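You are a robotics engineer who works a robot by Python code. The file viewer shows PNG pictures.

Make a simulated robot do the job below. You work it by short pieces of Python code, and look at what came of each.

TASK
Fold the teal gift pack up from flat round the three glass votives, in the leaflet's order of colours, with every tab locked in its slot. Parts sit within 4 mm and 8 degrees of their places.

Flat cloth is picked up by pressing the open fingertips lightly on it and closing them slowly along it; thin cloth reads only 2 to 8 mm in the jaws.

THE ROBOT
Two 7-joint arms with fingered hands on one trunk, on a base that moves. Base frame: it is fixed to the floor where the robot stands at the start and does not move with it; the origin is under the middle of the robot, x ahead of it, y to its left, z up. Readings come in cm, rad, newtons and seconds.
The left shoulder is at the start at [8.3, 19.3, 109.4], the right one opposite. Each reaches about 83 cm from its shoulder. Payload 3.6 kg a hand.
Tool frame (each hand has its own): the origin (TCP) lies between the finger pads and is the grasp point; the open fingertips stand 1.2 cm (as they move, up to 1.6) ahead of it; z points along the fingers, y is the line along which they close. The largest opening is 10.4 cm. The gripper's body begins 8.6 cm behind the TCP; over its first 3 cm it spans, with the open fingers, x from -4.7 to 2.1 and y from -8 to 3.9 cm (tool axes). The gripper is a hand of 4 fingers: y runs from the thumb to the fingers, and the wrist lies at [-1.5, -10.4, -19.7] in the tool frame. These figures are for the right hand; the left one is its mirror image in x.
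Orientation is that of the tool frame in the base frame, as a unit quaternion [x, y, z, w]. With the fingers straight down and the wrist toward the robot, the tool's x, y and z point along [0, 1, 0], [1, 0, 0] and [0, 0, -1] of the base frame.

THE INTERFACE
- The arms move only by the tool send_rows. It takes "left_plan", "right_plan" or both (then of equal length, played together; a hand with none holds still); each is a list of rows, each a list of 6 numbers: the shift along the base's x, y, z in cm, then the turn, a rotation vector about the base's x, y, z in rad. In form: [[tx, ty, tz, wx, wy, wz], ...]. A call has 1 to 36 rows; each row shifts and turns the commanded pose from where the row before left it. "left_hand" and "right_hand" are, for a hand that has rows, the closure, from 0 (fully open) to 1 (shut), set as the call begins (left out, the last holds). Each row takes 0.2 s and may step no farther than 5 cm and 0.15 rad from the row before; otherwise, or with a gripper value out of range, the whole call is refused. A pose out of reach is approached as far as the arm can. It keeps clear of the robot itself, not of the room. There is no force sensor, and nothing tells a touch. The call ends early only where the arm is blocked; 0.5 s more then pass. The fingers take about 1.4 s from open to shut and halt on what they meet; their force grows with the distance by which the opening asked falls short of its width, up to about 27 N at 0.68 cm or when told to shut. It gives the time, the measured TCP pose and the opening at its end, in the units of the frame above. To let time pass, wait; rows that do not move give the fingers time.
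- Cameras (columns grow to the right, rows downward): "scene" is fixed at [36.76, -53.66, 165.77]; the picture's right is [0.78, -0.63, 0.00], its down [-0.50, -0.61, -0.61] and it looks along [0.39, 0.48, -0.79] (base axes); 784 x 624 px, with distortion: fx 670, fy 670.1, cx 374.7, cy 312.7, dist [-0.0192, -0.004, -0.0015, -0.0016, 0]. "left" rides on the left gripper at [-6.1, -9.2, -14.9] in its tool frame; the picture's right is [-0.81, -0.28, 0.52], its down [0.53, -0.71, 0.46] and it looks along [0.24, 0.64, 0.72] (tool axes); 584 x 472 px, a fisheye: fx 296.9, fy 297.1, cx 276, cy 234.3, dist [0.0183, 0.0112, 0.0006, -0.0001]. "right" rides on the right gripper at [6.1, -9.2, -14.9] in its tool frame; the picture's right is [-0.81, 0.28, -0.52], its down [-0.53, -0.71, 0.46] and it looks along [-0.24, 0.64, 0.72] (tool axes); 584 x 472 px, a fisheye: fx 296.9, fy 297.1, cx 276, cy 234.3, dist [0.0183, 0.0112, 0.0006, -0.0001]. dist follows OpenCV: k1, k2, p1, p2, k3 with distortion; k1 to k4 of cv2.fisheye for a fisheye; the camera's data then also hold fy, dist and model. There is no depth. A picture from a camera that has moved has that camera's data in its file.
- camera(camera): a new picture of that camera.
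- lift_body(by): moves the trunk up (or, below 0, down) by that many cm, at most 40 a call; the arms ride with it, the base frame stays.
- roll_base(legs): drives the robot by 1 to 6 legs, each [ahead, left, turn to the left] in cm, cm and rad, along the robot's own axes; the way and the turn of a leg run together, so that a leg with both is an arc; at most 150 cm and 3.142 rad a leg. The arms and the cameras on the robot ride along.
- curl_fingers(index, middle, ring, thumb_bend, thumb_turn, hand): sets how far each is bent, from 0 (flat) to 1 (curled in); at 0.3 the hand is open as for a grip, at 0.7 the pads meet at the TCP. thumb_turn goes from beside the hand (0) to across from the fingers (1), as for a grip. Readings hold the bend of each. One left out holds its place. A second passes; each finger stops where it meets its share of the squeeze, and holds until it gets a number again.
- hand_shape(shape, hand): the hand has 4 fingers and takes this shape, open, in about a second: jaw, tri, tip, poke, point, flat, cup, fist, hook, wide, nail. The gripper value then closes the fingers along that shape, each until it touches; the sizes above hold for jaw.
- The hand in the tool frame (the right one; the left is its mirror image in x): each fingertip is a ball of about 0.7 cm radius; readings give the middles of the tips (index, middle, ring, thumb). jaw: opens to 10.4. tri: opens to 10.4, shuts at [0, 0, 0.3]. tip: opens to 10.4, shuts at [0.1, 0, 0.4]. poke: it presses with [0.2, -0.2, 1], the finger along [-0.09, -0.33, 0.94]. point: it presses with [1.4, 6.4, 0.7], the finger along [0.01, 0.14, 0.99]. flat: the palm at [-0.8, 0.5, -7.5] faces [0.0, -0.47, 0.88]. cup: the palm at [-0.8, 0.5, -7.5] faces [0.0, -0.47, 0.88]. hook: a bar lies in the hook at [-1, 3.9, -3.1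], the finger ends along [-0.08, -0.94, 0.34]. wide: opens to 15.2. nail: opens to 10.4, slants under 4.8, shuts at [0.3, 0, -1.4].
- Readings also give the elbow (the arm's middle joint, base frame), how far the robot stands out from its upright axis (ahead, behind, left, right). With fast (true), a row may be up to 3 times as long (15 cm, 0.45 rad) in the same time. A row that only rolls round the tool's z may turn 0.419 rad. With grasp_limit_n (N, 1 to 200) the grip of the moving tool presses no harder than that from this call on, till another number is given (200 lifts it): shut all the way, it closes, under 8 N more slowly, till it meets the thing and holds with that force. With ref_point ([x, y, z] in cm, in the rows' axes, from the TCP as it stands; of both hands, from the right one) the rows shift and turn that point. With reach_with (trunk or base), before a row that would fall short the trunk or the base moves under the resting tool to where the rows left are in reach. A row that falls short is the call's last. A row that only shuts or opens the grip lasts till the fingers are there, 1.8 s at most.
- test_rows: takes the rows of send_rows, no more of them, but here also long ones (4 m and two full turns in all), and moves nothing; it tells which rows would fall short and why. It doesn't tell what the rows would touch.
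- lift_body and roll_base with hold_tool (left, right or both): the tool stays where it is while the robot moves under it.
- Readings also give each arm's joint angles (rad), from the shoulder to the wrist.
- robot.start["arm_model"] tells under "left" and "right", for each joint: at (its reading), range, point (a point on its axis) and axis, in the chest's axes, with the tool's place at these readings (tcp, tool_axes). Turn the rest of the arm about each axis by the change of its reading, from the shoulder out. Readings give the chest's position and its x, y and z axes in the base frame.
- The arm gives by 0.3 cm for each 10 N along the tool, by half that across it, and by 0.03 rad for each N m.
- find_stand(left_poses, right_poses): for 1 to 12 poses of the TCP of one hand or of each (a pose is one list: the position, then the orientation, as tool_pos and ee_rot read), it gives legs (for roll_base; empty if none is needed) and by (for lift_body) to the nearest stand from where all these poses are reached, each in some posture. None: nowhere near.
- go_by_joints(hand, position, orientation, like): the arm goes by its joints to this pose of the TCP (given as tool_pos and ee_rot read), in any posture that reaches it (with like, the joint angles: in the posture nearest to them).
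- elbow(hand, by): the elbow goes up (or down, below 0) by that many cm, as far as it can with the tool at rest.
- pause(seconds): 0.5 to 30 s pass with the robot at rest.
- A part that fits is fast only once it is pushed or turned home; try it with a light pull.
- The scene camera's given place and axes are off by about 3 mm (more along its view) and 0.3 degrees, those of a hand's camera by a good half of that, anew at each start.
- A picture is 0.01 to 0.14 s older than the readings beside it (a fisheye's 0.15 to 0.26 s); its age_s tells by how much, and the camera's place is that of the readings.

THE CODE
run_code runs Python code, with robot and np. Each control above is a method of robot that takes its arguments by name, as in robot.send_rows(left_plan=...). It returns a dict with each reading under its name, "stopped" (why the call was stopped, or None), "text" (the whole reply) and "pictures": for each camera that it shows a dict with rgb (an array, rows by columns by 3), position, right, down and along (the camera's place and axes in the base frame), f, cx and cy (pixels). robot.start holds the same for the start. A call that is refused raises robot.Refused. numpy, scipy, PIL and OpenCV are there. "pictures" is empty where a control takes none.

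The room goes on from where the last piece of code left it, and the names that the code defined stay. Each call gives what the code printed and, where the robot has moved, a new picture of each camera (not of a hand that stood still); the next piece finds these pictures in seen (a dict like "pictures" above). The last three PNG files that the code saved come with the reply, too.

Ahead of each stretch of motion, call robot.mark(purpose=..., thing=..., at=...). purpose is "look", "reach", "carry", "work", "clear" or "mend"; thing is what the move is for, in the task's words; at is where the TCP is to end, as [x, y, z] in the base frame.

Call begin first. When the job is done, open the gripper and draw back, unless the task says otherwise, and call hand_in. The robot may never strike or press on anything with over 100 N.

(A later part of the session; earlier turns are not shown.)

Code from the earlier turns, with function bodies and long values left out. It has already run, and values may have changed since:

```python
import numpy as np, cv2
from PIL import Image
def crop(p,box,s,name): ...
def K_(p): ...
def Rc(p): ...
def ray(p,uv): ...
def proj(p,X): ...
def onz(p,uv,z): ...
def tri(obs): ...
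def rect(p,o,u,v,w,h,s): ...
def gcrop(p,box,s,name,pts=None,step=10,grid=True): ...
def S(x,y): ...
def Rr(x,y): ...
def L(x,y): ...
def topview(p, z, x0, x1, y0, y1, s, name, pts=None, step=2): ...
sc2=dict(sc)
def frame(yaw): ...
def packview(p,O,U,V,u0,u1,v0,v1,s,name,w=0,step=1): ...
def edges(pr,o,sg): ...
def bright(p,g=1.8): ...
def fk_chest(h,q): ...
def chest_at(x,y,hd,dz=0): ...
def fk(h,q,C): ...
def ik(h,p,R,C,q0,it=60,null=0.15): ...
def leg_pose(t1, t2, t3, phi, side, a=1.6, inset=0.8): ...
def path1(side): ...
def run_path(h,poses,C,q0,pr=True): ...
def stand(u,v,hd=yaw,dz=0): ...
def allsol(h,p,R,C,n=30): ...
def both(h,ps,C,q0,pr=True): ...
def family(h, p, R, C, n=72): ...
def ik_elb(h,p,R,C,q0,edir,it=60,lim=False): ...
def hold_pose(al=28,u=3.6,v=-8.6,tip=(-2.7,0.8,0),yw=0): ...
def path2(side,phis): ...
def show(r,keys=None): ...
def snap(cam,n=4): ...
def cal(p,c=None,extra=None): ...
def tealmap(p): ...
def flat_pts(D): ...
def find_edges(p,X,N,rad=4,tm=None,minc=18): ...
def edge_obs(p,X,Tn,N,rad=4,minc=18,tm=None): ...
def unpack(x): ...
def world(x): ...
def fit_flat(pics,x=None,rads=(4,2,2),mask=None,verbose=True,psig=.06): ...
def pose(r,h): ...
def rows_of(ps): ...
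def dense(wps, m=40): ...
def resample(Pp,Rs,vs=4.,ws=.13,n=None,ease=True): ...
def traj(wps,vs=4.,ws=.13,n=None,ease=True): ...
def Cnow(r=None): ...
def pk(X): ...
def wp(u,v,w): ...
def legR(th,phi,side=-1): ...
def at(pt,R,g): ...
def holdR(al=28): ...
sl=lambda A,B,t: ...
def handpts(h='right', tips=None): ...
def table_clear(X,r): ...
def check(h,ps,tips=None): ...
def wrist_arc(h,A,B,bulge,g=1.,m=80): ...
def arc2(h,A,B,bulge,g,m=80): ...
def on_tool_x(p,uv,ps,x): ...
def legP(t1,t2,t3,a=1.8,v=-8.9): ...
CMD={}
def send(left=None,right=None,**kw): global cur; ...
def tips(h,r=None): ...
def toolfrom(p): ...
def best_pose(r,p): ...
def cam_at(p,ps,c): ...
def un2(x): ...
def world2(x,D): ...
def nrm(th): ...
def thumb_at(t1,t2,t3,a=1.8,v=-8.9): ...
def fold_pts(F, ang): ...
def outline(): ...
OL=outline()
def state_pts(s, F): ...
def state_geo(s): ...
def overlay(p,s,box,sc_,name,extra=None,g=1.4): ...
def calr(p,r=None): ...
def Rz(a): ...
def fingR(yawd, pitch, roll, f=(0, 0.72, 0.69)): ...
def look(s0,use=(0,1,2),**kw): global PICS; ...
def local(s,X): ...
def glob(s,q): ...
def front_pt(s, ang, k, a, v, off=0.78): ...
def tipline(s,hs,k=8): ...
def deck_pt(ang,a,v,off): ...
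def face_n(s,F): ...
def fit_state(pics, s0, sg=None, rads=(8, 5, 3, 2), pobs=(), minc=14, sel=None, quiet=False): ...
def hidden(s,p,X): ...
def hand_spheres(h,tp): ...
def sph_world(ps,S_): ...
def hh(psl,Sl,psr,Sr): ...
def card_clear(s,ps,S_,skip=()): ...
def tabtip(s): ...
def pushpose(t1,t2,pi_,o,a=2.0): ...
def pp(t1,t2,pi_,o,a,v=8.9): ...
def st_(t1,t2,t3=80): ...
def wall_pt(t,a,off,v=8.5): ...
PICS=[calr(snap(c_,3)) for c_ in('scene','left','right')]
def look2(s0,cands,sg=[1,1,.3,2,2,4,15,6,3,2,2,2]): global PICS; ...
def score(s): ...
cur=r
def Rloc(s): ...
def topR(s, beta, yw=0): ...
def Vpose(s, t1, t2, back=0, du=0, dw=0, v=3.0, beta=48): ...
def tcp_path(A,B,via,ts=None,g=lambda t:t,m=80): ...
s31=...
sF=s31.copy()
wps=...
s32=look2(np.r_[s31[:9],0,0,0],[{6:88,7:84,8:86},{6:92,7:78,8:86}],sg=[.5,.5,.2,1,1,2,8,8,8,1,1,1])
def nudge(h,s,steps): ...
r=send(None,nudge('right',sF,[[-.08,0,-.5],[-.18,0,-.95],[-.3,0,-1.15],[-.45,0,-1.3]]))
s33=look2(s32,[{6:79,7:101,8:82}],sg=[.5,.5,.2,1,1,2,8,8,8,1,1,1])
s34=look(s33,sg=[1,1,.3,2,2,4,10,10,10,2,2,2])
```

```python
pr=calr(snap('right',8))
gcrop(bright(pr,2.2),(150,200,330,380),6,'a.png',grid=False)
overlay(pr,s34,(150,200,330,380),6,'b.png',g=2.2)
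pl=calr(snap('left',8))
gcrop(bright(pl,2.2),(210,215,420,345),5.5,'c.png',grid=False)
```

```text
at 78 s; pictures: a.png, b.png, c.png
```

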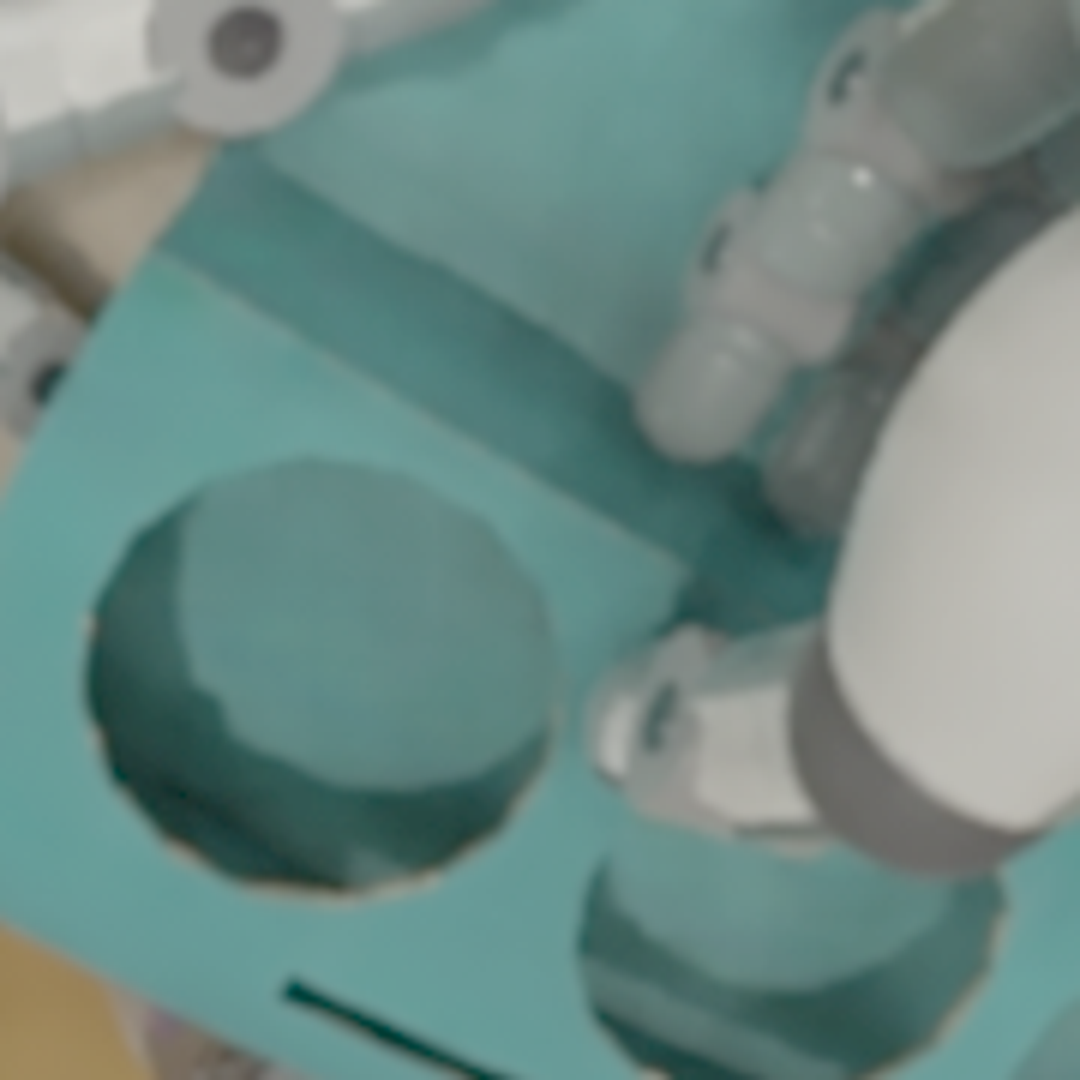

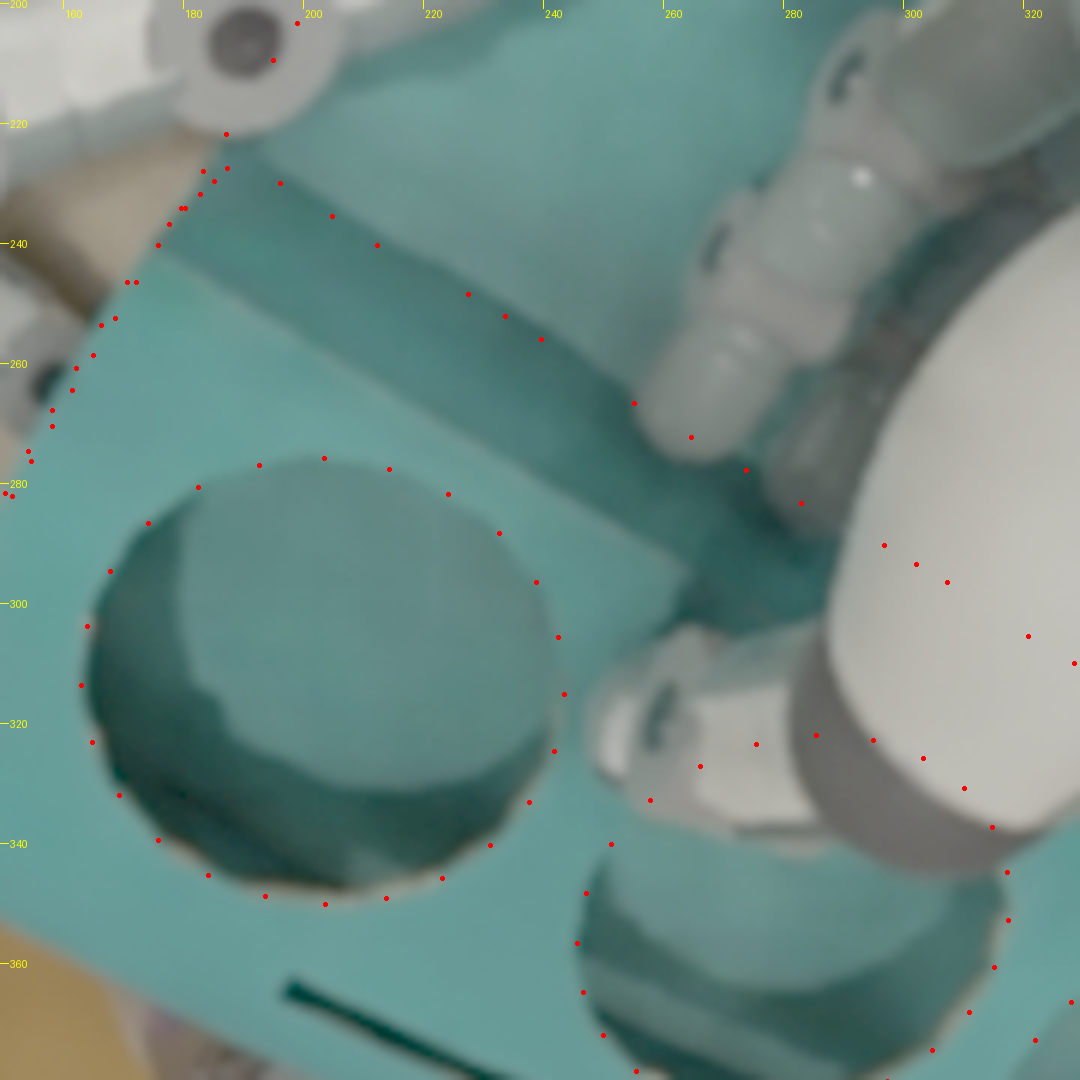

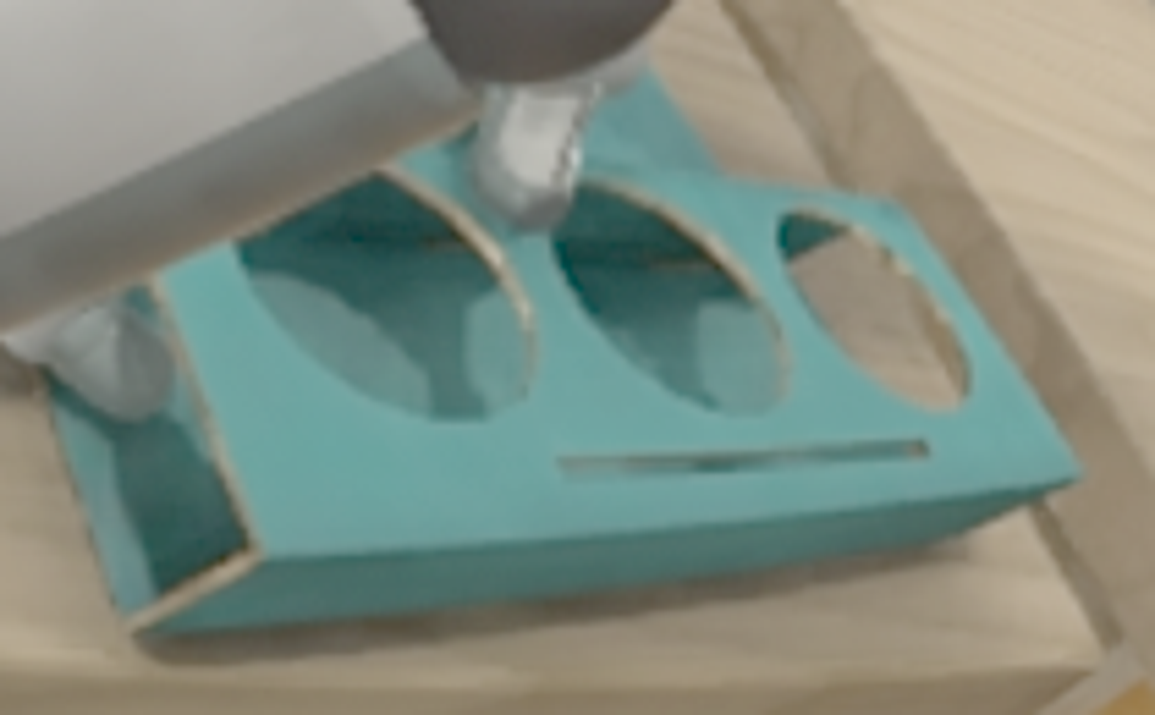

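```python
pr_=nudge('right',s34,[(-.12,0,-.03),(-.24,0,-.08),(-.32,0,-.12),(-.32,0,-.12)])
robot.mark(purpose='work',thing='inner wall tabs into the base slots',at=list(map(float,pr_[-1][0])))
r=send(right=pr_)
s35=look(s34,sg=[1,1,.3,2,2,4,10,10,10,2,2,2]); print(tabtip(s35)); print(local(s35,tips('right')).round(2))
pr=calr(snap('right',8)); pl=calr(snap('left',8))
gcrop(bright(pr,2.2),(150,200,330,380),5,'a.png',grid=False)
gcrop(bright(pl,2.2),(210,215,420,345),5.5,'c.png',grid=False)
```

```text
left pk [-7.95  7.91  4.31] err [0.22 0.02 0.72] [ 0.003 -0.037  0.008] q [ 0.04  0.71  0.18  2.45  1.32 -0.68  0.67] w 16.65
right pk [-0.93  3.57  2.98] err [ 0.44 -0.01  0.56] [ 0.    -0.011 -0.001] q [ 1.96  0.14 -1.42  1.49 -1.71  1.7  -1.95] w 1.84
stopped None t 79.7
[125, 129, 181] med 0.26 pos [-7.32 -0.36  0.07] rot [-0.2  0.5  8.1] H [ 76.8 102.1  75.9   0.6   0.5  -0.2]
[7.358 0.    0.234]
[[7.84 3.87 1.67]
 [8.   2.08 1.58]
 [9.81 0.44 7.69]
 [5.27 2.91 3.89]]
at 80 s; pictures: scene, a.png, c.png
```

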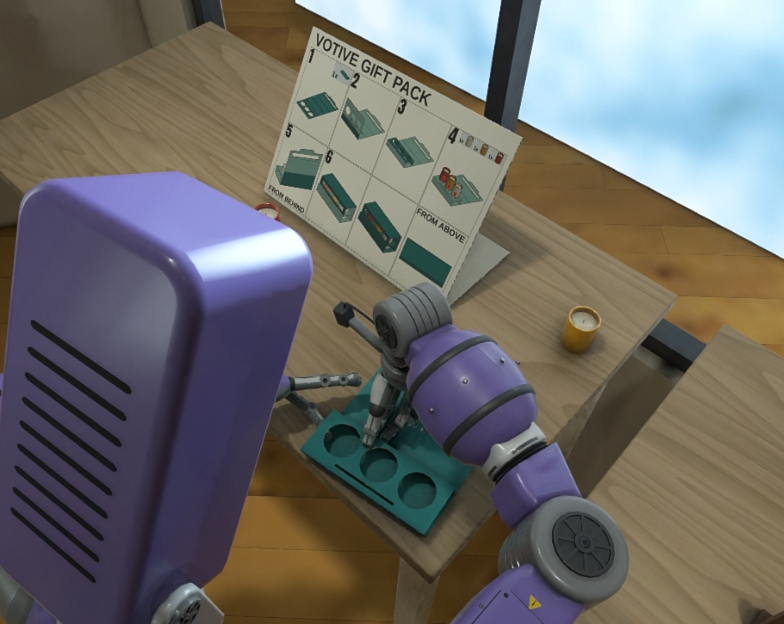

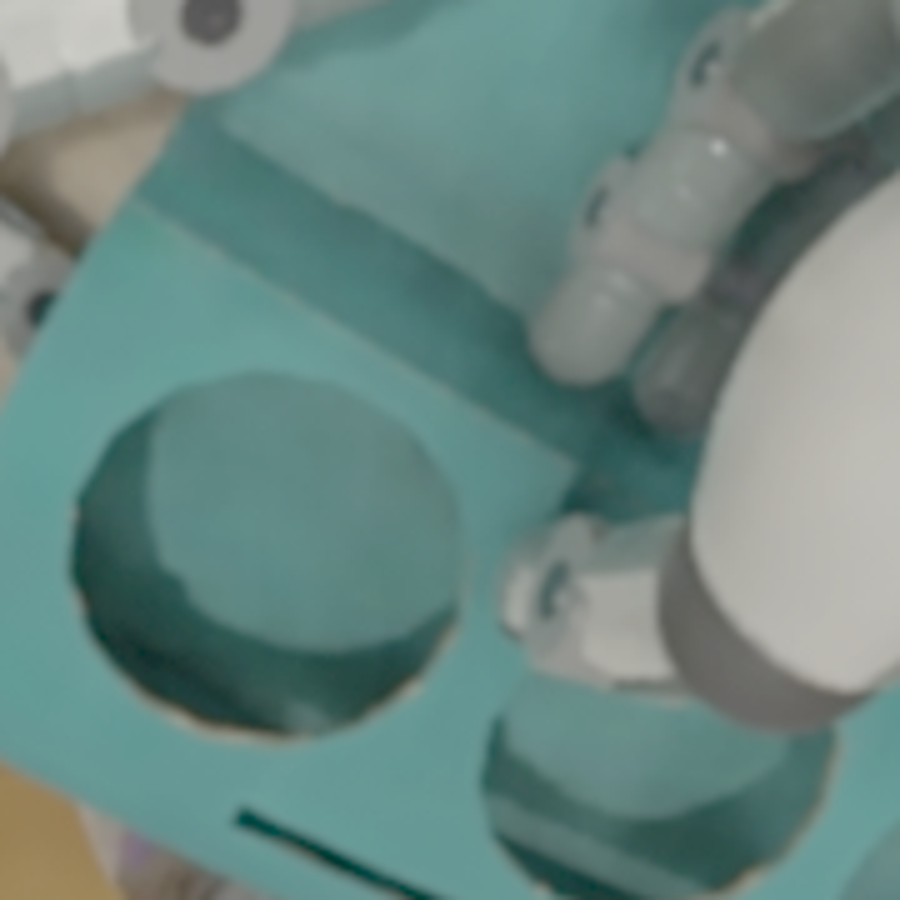

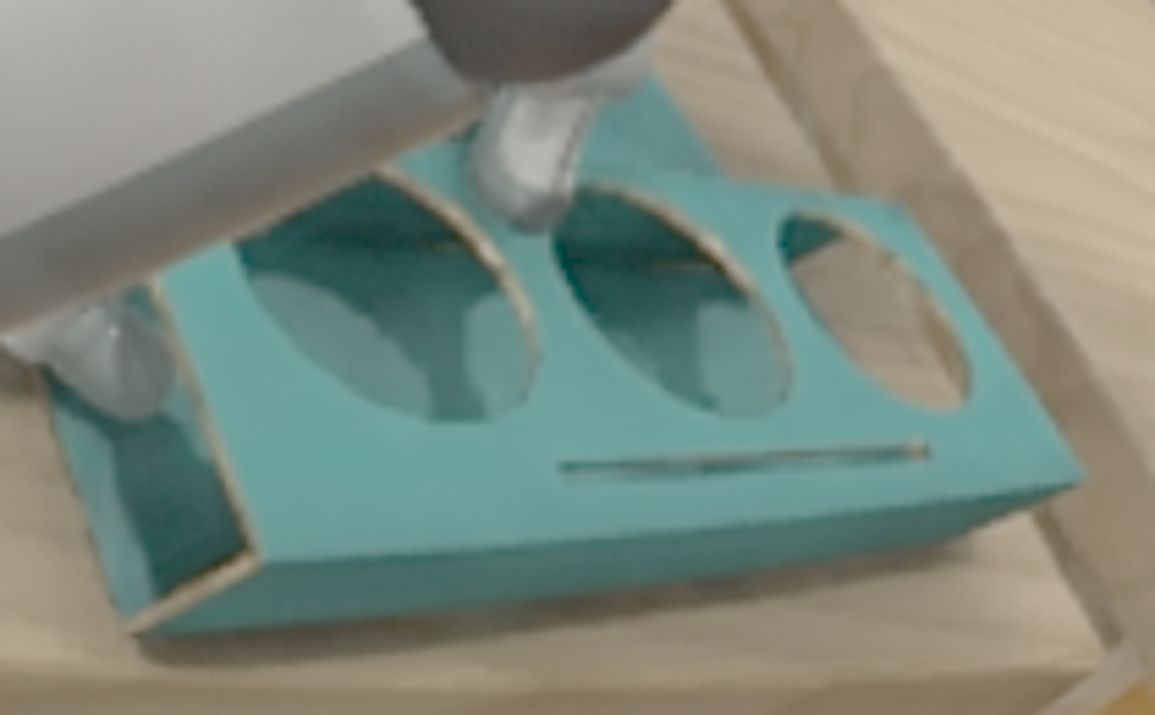

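```python
pl=calr(snap('left',24))
box=(255,238,355,275)
a=pl['rgb'][box[1]:box[3],box[0]:box[2]].astype(float)
im=np.clip((a/110.)**.8*255,0,255).astype(np.uint8)
q=dict(pl); q['rgb']=np.clip((pl['rgb']/110.)**.8*255,0,255).astype(np.uint8)
print(OL[(OL[:,0]<-13.3)][:,:2].round(2).tolist())
sl_=[]
for vc in (0,-6,6):
    for u_ in (7.05,7.5):
        sl_+= [glob(s35,(u_,vc+dv,0)) for dv in (-1.5,-.75,0,.75,1.5)]
gcrop(q,box,13,'a.png',grid=False)
gcrop(q,box,13,'b.png',pts=np.array(sl_))
p0=cal(sc2)
```

```text
[[-13.43, -9.0], [-13.43, -8.3], [-13.43, -7.7], [-13.43, -4.2], [-13.43, -3.4], [-13.43, -2.6], [-13.43, -1.8], [-13.43, 1.8], [-13.43, 2.6], [-13.43, 3.4], [-13.43, 4.2], [-13.43, 7.7], [-13.43, 8.3], [-13.43, 9.0], [-13.62, -6.5], [-13.62, -6.0], [-13.62, -5.5], [-13.62, -0.5], [-13.62, 0.0], [-13.62, 0.5], [-13.62, 5.5], [-13.62, 6.0], [-13.62, 6.5]]
at 80 s; pictures: a.png, b.png
```

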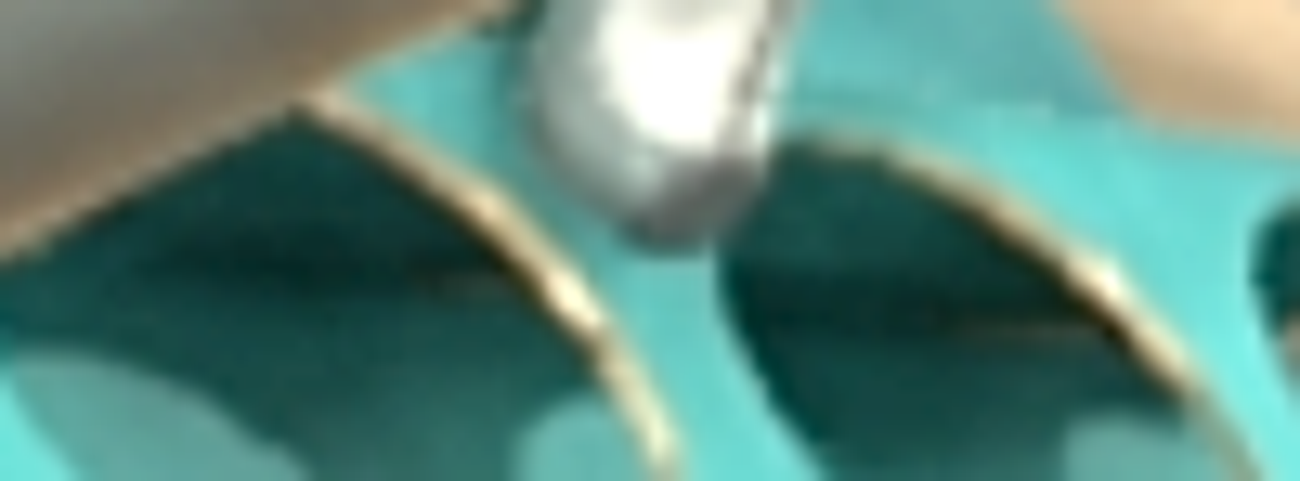

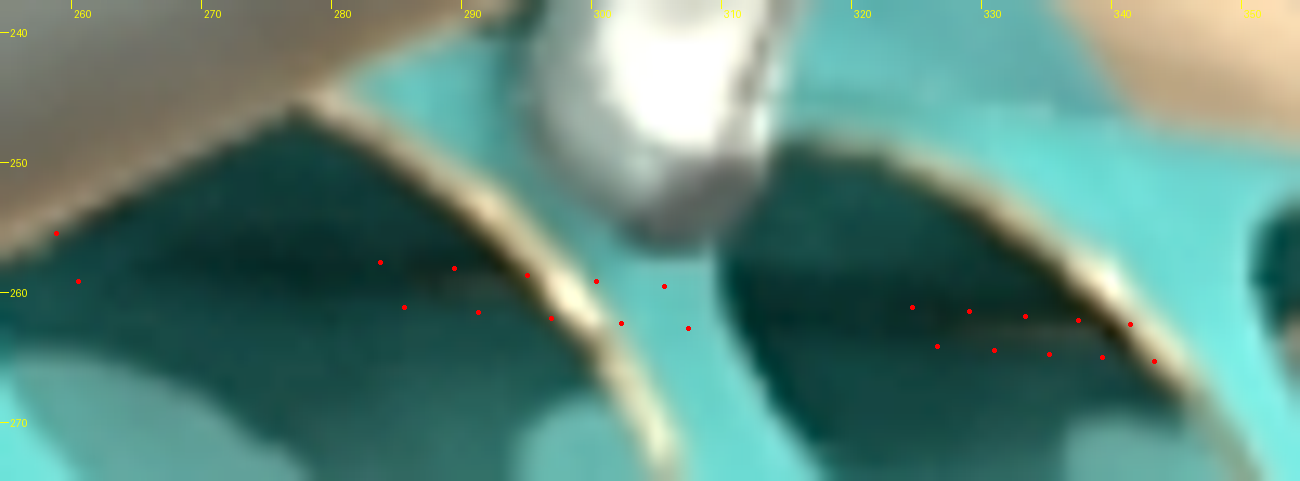

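```python
def rep(s):
    T=state_pts(s,np.array([[-13.62,0.],[-10.48,0],[-10.48,9.8],[-10.48,-9.8],[-3.21,0]]))
    print('tab local',tabtip(s).round(2),'abs w: tab, rear mid, rear L, rear R, front',pk(T)[:,2].round(2)); print('tips',local(s,tips('right')).round(2).tolist(),'abs w',pk(tips('right'))[:,2].round(2))
rep(s35)
pr_=nudge('right',s35,[(0,0,.15),(-.03,0,.3),(-.06,0,.32),(-.06,0,.32)])
robot.mark(purpose='work',thing='inner wall tabs into the base slots',at=list(map(float,pr_[-1][0])))
r=send(right=pr_)
s36=look(s35,sg=[1,1,.3,2,2,4,10,10,10,2,2,2]); rep(s36)
def slotview(name='a.png'):
    pl=calr(snap('left',16)); q=dict(pl); q['rgb']=np.clip((pl['rgb']/110.)**.8*255,0,255).astype(np.uint8); gcrop(q,(255,232,365,275),12,name,grid=False)
slotview()
```

```text
tab local [7.36 0.   0.23] abs w: tab, rear mid, rear L, rear R, front [0.24 3.28 3.25 3.3  3.21]
tips [[7.84, 3.87, 1.67], [8.0, 2.08, 1.58], [9.81, 0.44, 7.69], [5.27, 2.91, 3.89]] abs w [1.66 1.57 7.67 3.91]
left pk [-7.94  7.92  4.31] err [0.23 0.03 0.72] [ 0.003 -0.037  0.008] q [ 0.04  0.71  0.18  2.45  1.32 -0.68  0.67] w 16.65
right pk [-1.02  3.7   3.  ] err [0.41 0.12 0.26] [ 0.    -0.011 -0.001] q [ 1.97  0.14 -1.42  1.5  -1.7   1.71 -1.94] w 1.79
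stopped None t 80.6
[127, 133, 181] med 0.25 pos [-7.3  -0.32  0.04] rot [0.  0.4 8.1] H [ 77.3 101.9  75.4   0.7  -0.1  -0.1]
tab local [7.4  0.   0.21] abs w: tab, rear mid, rear L, rear R, front [0.21 3.24 3.25 3.23 3.18]
tips [[7.75, 3.97, 1.68], [7.87, 2.18, 1.59], [9.73, 0.56, 7.71], [5.27, 3.1, 3.85]] abs w [1.68 1.58 7.69 3.86]
at 81 s; pictures: scene, a.png
```

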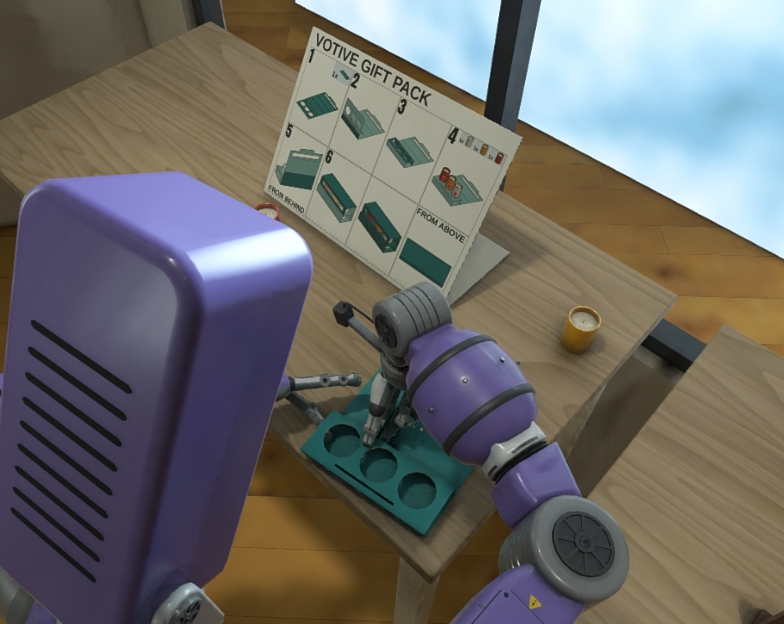

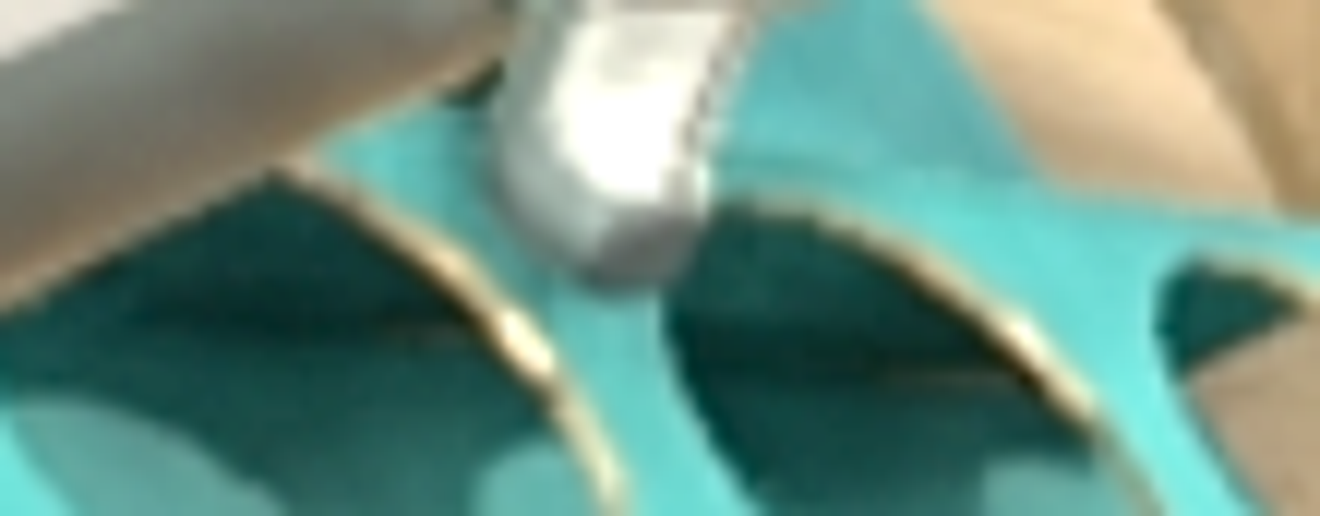

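```python
pr_=nudge('right',s36,[(.25,0,-.1),(.5,0,-.2),(.75,0,-.25),(.8,0,-.25)])
robot.mark(purpose='work',thing='inner wall tabs into the base slots',at=list(map(float,pr_[-1][0])))
r=send(right=pr_)
s37=look2(s36,[{},{6:85,7:94,8:83},{6:85,7:94,8:75}],sg=[1,1,.3,2,2,4,10,10,10,2,2,2]); rep(s37)
slotview()
```

```text
left pk [-7.97  7.96  4.41] err [0.2  0.07 0.82] [ 0.005 -0.038  0.009] q [ 0.04  0.71  0.18  2.45  1.32 -0.68  0.67] w 16.65
right pk [-0.71  3.74  2.8 ] err [-0.07  0.05  0.32] [ 0.    -0.003 -0.002] q [ 1.96  0.13 -1.42  1.46 -1.7   1.7  -1.96] w 2.04
stopped None t 81.9
score 401 pos [-7.36 -0.34  0.06] rot [-0.   0.4  8.1] H [ 78.2 100.8  77.1   0.7   0.   -0.1]
tab local [7.37 0.   0.21] abs w: tab, rear mid, rear L, rear R, front [0.22 3.28 3.28 3.28 3.21]
tips [[8.11, 3.99, 1.47], [8.04, 2.26, 1.63], [10.14, 0.56, 7.47], [5.36, 3.04, 3.88]] abs w [1.47 1.64 7.46 3.91]
at 82 s; pictures: scene, a.png
```

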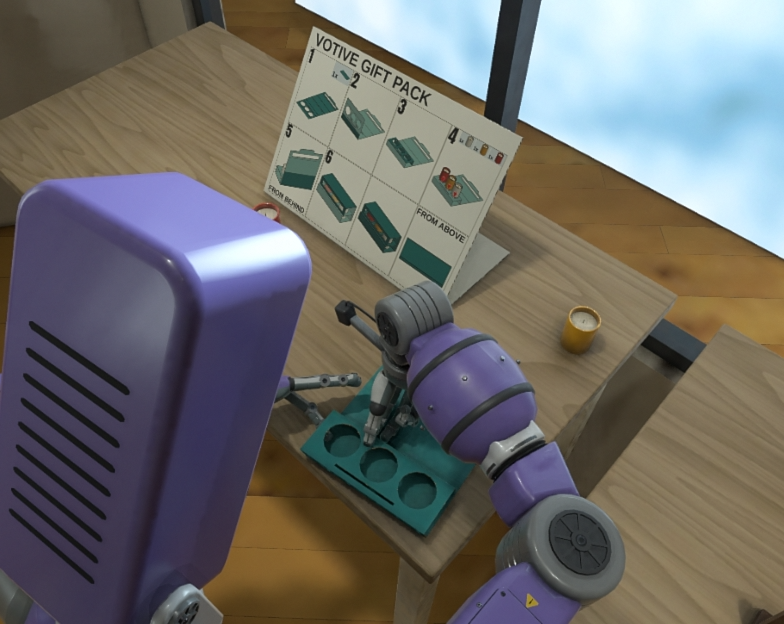

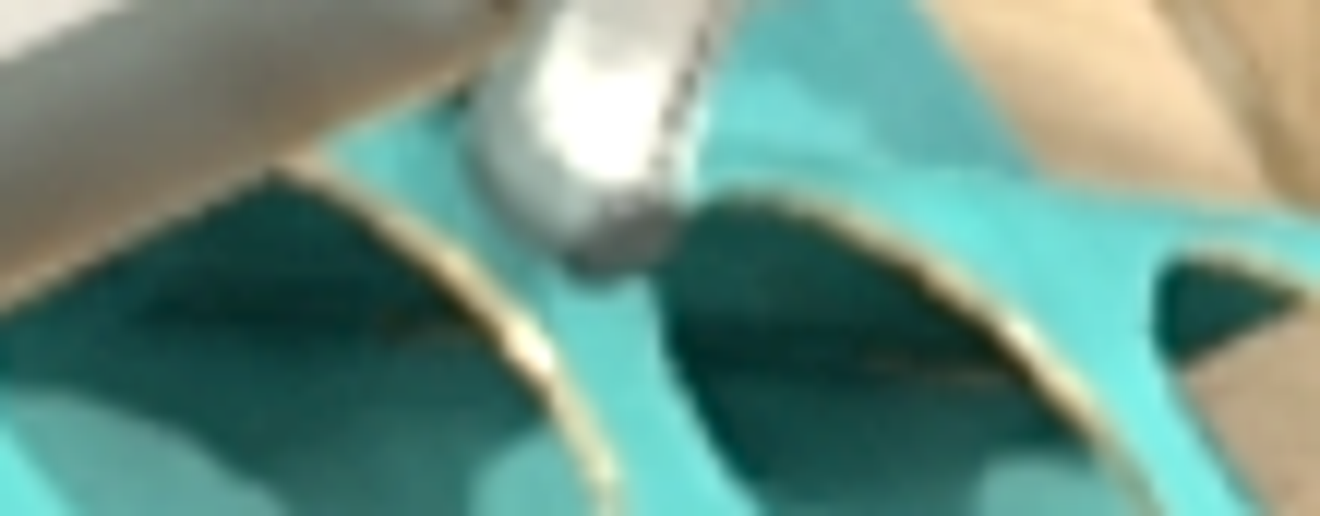

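```python
S_=hand_spheres('left',cur['left_fingertips']); X,rr=sph_world(pose(cur,'left'),S_)
n0=len(handpts('right'))+1
print(np.c_[local(s37,X),rr][n0+22:n0+33].round(2))
print(cur['left_fingertips'],cur['left_bend'],cur['right_bend'],cur['right_fingertips'])
ps=calr(snap('scene',12)); gcrop(bright(ps,1.6),(270,370,400,480),8,'a.png',grid=False)
pr=calr(snap('right',8)); gcrop(bright(pr,1.8),(80,170,260,350),5.5,'b.png',grid=False)
pl=calr(snap('left',8)); gcrop(bright(pl,1.8),(180,230,300,345),8,'c.png',grid=False)
```

```text
[[ 4.12 15.52  4.89  0.85]
 [ 4.35 14.78  4.47  0.85]
 [ 4.58 14.05  4.05  0.85]
 [ 4.81 13.31  3.63  0.85]
 [ 5.04 12.57  3.21  0.85]
 [ 5.27 11.83  2.79  0.85]
 [ 4.99 11.26  2.41  0.75]
 [ 4.71 10.68  2.04  0.75]
 [ 4.43 10.11  1.67  0.75]
 [ 4.15  9.53  1.29  0.75]
 [ 3.88  8.96  0.92  0.75]]
[[-1.17, 9.78, -2.53], [1.12, 10.56, -1.94], [3.65, 3.11, 0.63], [-10.79, -4.31, -8.76]] [0.0, 0.0, 0.49, 0.06, 0.01] [0.63, 0.64, 0.95, 0.62, 1.0] [[0.88, 1.6, 0.37], [-0.85, 1.44, 0.29], [-2.55, -0.75, -5.51], [-0.07, -2.06, 0.32]]
at 82 s; pictures: a.png, b.png, c.png
```

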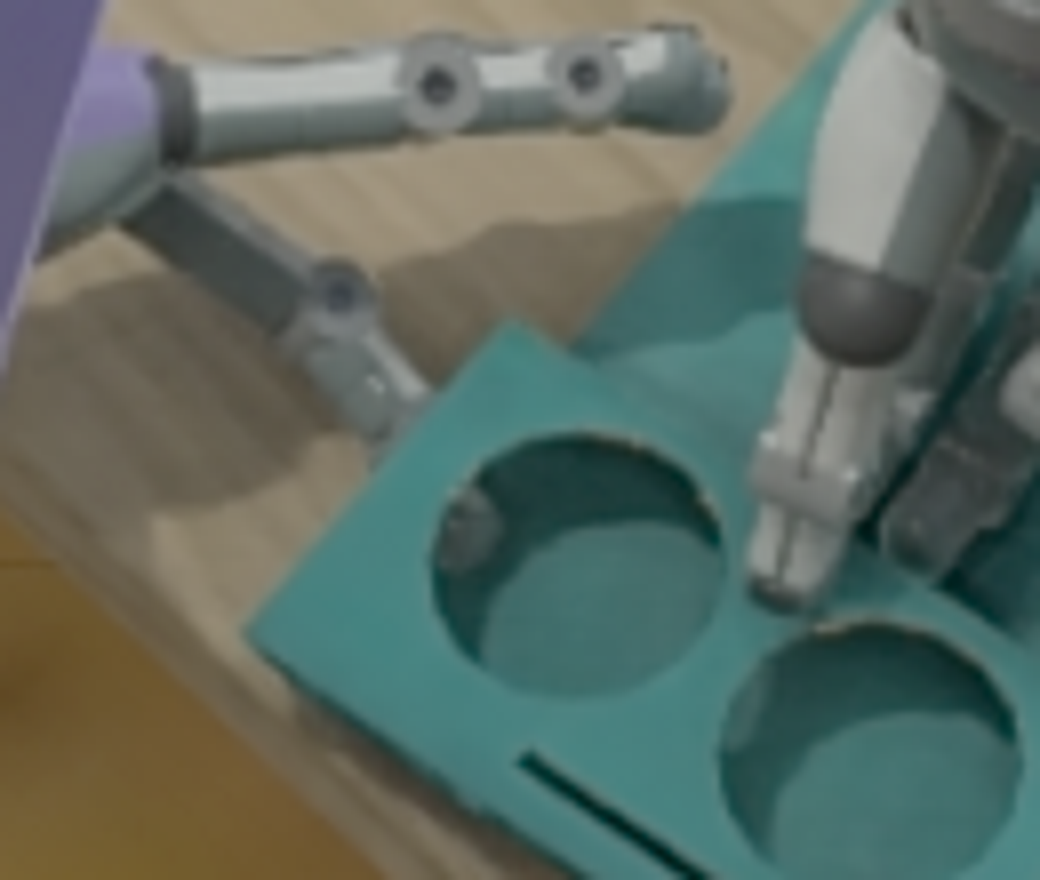

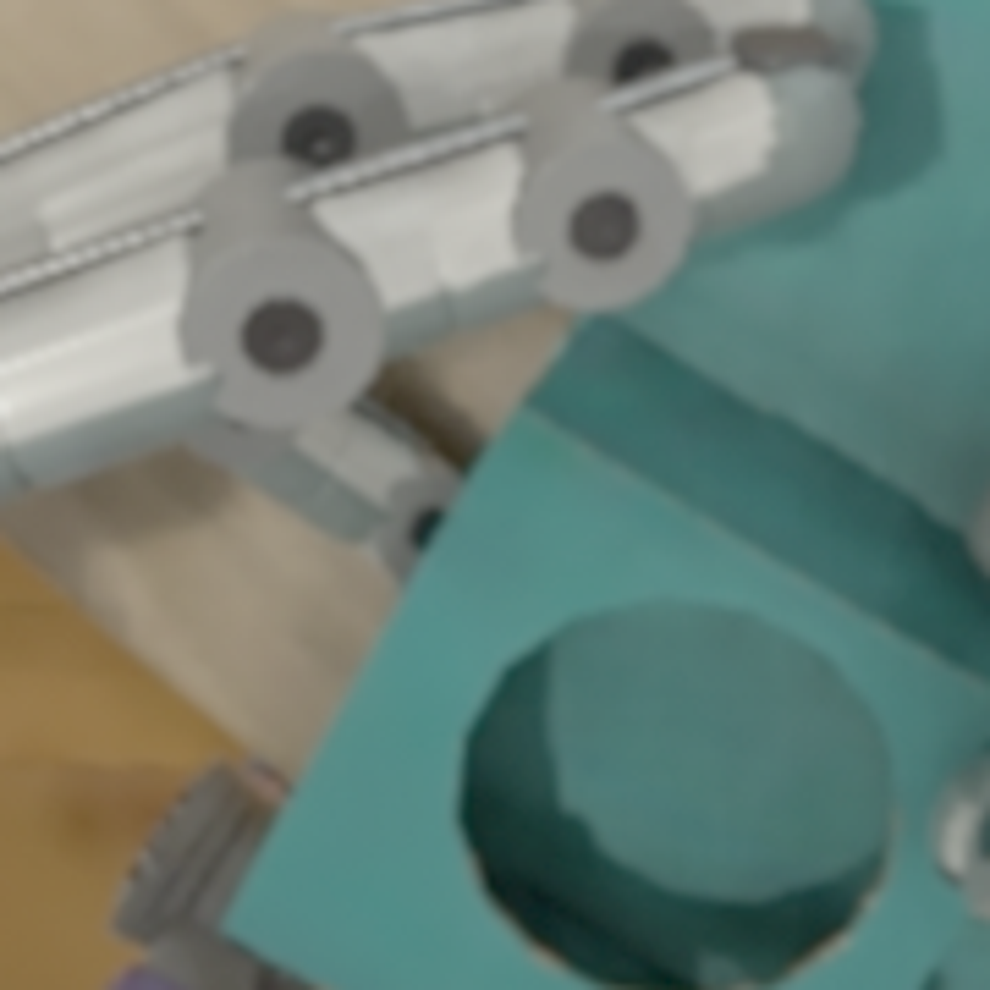

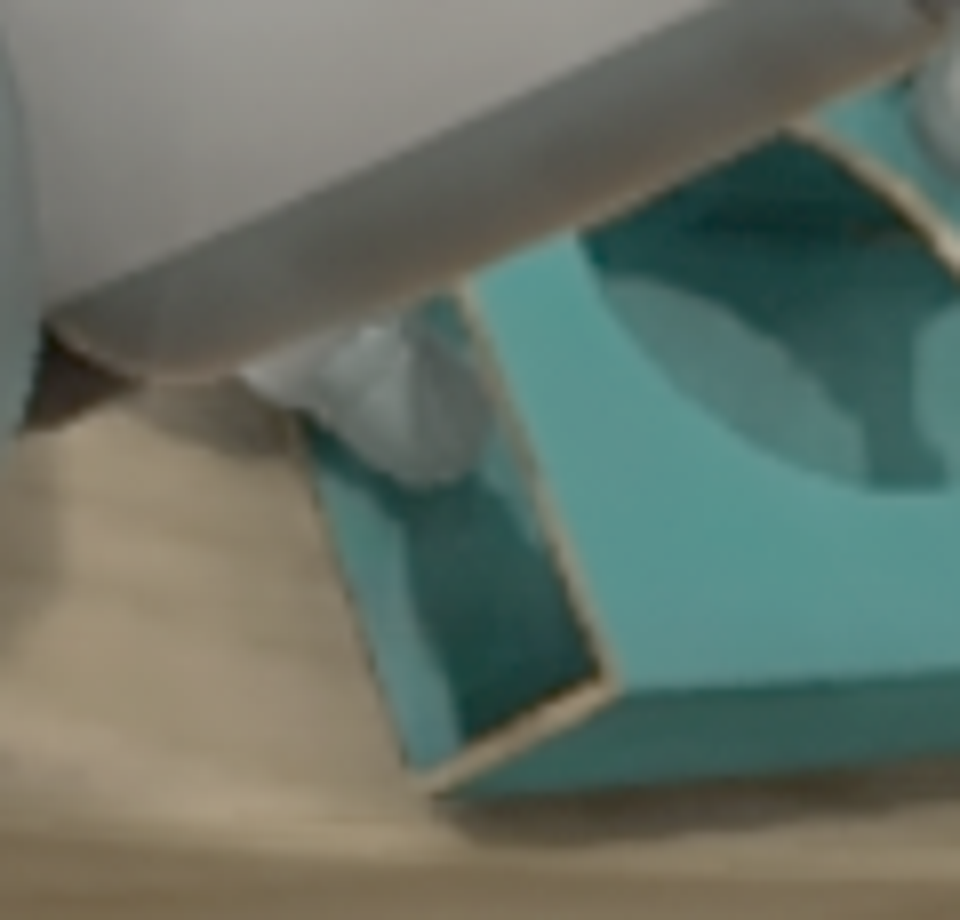

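```python
pr_=nudge('right',s37,[(.25,0,0),(.5,0,0),(.75,0,0),(.8,0,0)])
robot.mark(purpose='work',thing='inner wall tabs into the base slots',at=list(map(float,pr_[-1][0])))
r=send(right=pr_)
s38=look2(s37,[{},{6:85,7:94,8:83},{6:85,7:94,8:75},{6:90,7:89,8:88}],sg=[1,1,.3,2,2,4,10,10,10,2,2,2]); rep(s38)
slotview()
```

```text
left pk [-7.99  7.95  4.41] err [0.18 0.06 0.82] [ 0.005 -0.038  0.009] q [ 0.04  0.71  0.18  2.45  1.32 -0.68  0.66] w 16.65
right pk [0.14 3.74 2.81] err [-0.   -0.06  0.33] [ 0.002 -0.001 -0.001] q [ 1.97  0.12 -1.42  1.42 -1.7   1.7  -2.  ] w 1.73
stopped None t 83.1
score 437 pos [-7.19 -0.34  0.01] rot [-0.2  0.4  8.1] H [ 76.3 102.7  75.4   0.4   0.6  -0.3]
tab local [ 7.36 -0.    0.22] abs w: tab, rear mid, rear L, rear R, front [0.18 3.21 3.18 3.23 3.13]
tips [[8.79, 3.88, 1.55], [8.85, 2.22, 1.58], [10.82, 0.43, 7.53], [6.13, 3.03, 3.8]] abs w [1.48 1.52 7.46 3.75]
at 83 s; pictures: scene, right, a.png
```

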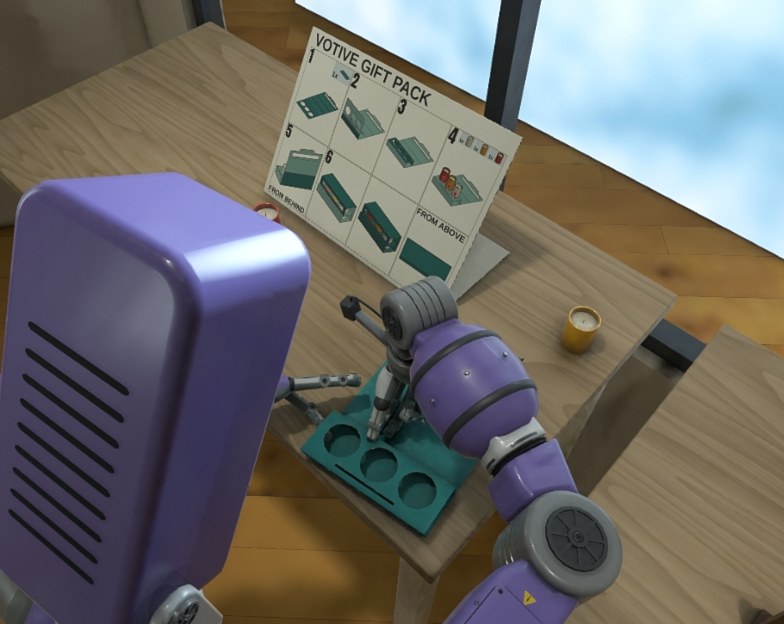

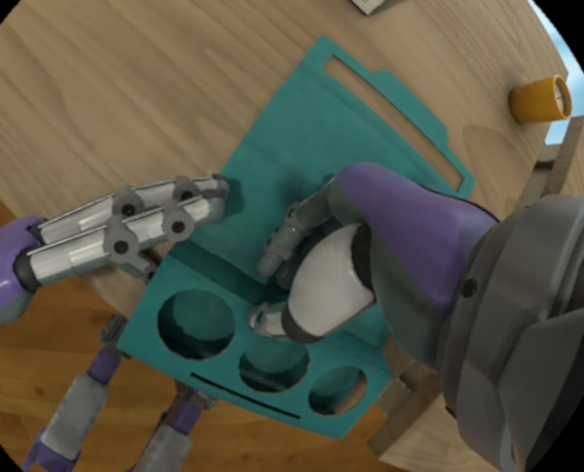

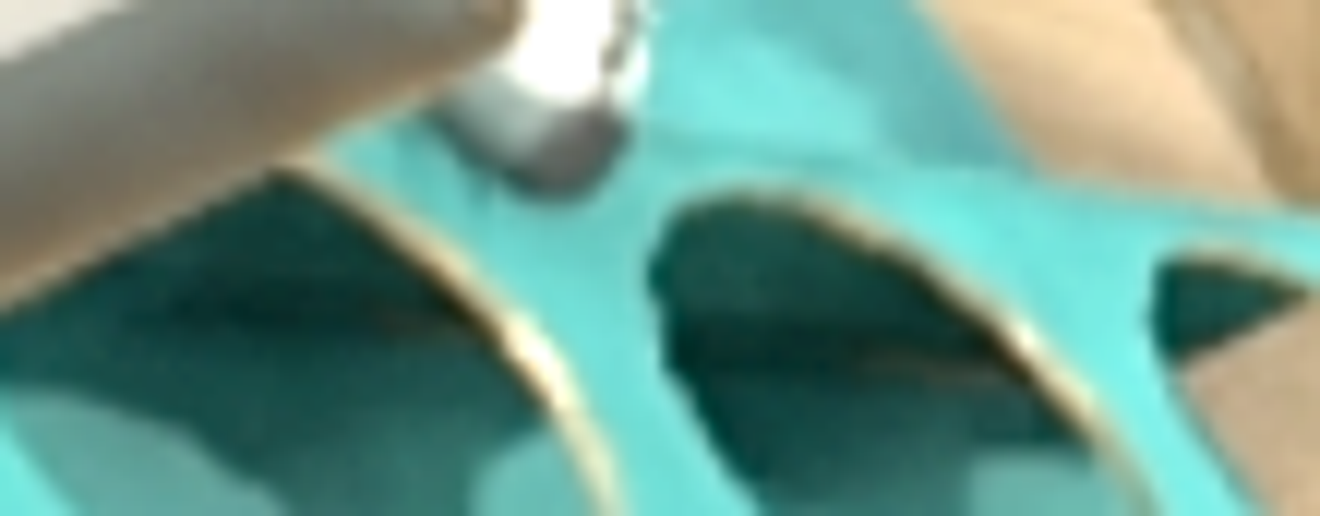

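```python
def look_static(s0,cams=('scene','left'),sg=[1,1,.02,.05,.05,4,10,10,10,2,2,2],n=8):
    P_=[calr(snap(c_,n)) for c_ in cams]; s=fit_state(P_,s0,sg=sg); return s,P_
sa=s38.copy(); sa[2:5]=0
sa,Pa=look_static(sa); rep(sa)
pr_=nudge('right',s38,[(0,0,-.12),(0,0,-.24),(0,0,-.36),(0,0,-.4),(0,0,-.4)])
robot.mark(purpose='work',thing='press the inner wall tabs home',at=list(map(float,pr_[-1][0])))
r=send(right=pr_)
sb,Pb=look_static(sa); rep(sb)
slotview()
```

```text
[132, 137] med 0.18 pos [-7.05 -0.33 -0.04] rot [0.  0.  8.2] H [ 74.9 104.   59.9  -0.1   0.3  -0.3]
tab local [ 8.06 -0.    0.55] abs w: tab, rear mid, rear L, rear R, front [0.51 3.19 3.19 3.19 3.06]
tips [[8.67, 3.89, 1.53], [8.73, 2.23, 1.56], [10.74, 0.44, 7.5], [6.02, 3.05, 3.8]] abs w [1.48 1.52 7.46 3.75]
left pk [-8.01  7.95  4.42] err [0.16 0.06 0.83] [ 0.005 -0.038  0.009] q [ 0.04  0.71  0.18  2.45  1.32 -0.68  0.66] w 16.65
right pk [0.14 3.84 2.81] err [-0.01  0.04  0.73] [ 0.002  0.002 -0.001] q [ 1.97  0.12 -1.42  1.42 -1.7   1.7  -2.  ] w 1.95
stopped None t 84.5
[133, 140] med 0.19 pos [-7.06 -0.33 -0.04] rot [0.  0.  8.2] H [ 75.  103.8  74.4   0.    0.1  -0.1]
tab local [7.34 0.   0.24] abs w: tab, rear mid, rear L, rear R, front [0.19 3.2  3.2  3.2  3.06]
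tips [[8.68, 3.99, 1.53], [8.74, 2.33, 1.56], [10.77, 0.55, 7.5], [6.08, 3.15, 3.92]] abs w [1.48 1.52 7.45 3.88]
at 85 s; pictures: scene, a.png
```

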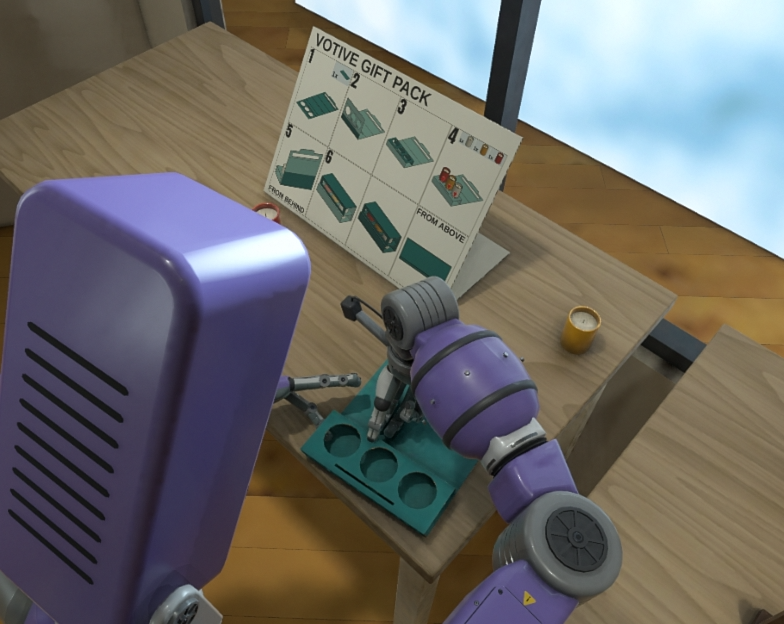

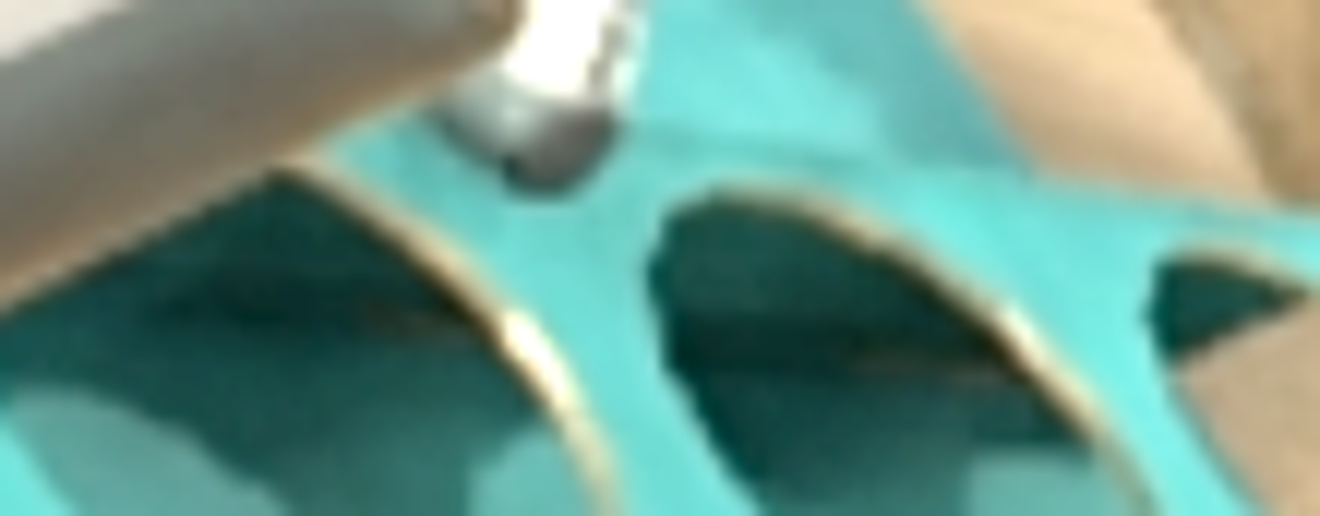

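```python
pr_=nudge('right',s38,[(0,0,.3),(0,0,.6),(0,0,.85),(0,0,1.05),(0,0,1.05)])
robot.mark(purpose='work',thing='try whether the inner wall tabs hold',at=list(map(float,pr_[-1][0])))
r=send(right=pr_)
s39=look2(s38,[{},{6:85,7:92,8:83},{6:85,7:92,8:75},{6:90,7:87,8:88},{6:80,7:97,8:78}],sg=[1,1,.1,.5,.5,4,10,10,10,2,2,2]); rep(s39)
slotview()
```

```text
left pk [-7.88  7.94  4.48] err [0.29 0.05 0.89] [ 0.005 -0.038  0.009] q [ 0.04  0.71  0.18  2.45  1.32 -0.68  0.67] w 16.65
right pk [0.39 3.86 3.29] err [0.24 0.06 0.16] [ 0.    -0.006 -0.003] q [ 1.98  0.12 -1.42  1.42 -1.7   1.7  -1.99] w 1.66
stopped None t 86.0
score 443 pos [-7.14 -0.35  0.08] rot [-0.1  0.4  8.1] H [ 75.4 103.4  75.    0.5   0.5  -0.2]
tab local [ 7.33 -0.    0.24] abs w: tab, rear mid, rear L, rear R, front [0.27 3.29 3.28 3.3  3.19]
tips [[9.02, 3.98, 1.95], [9.07, 2.32, 1.99], [11.01, 0.54, 7.96], [7.24, 3.22, 3.84]] abs w [1.97 2.01 7.96 3.86]
at 86 s; pictures: scene, right, a.png
```

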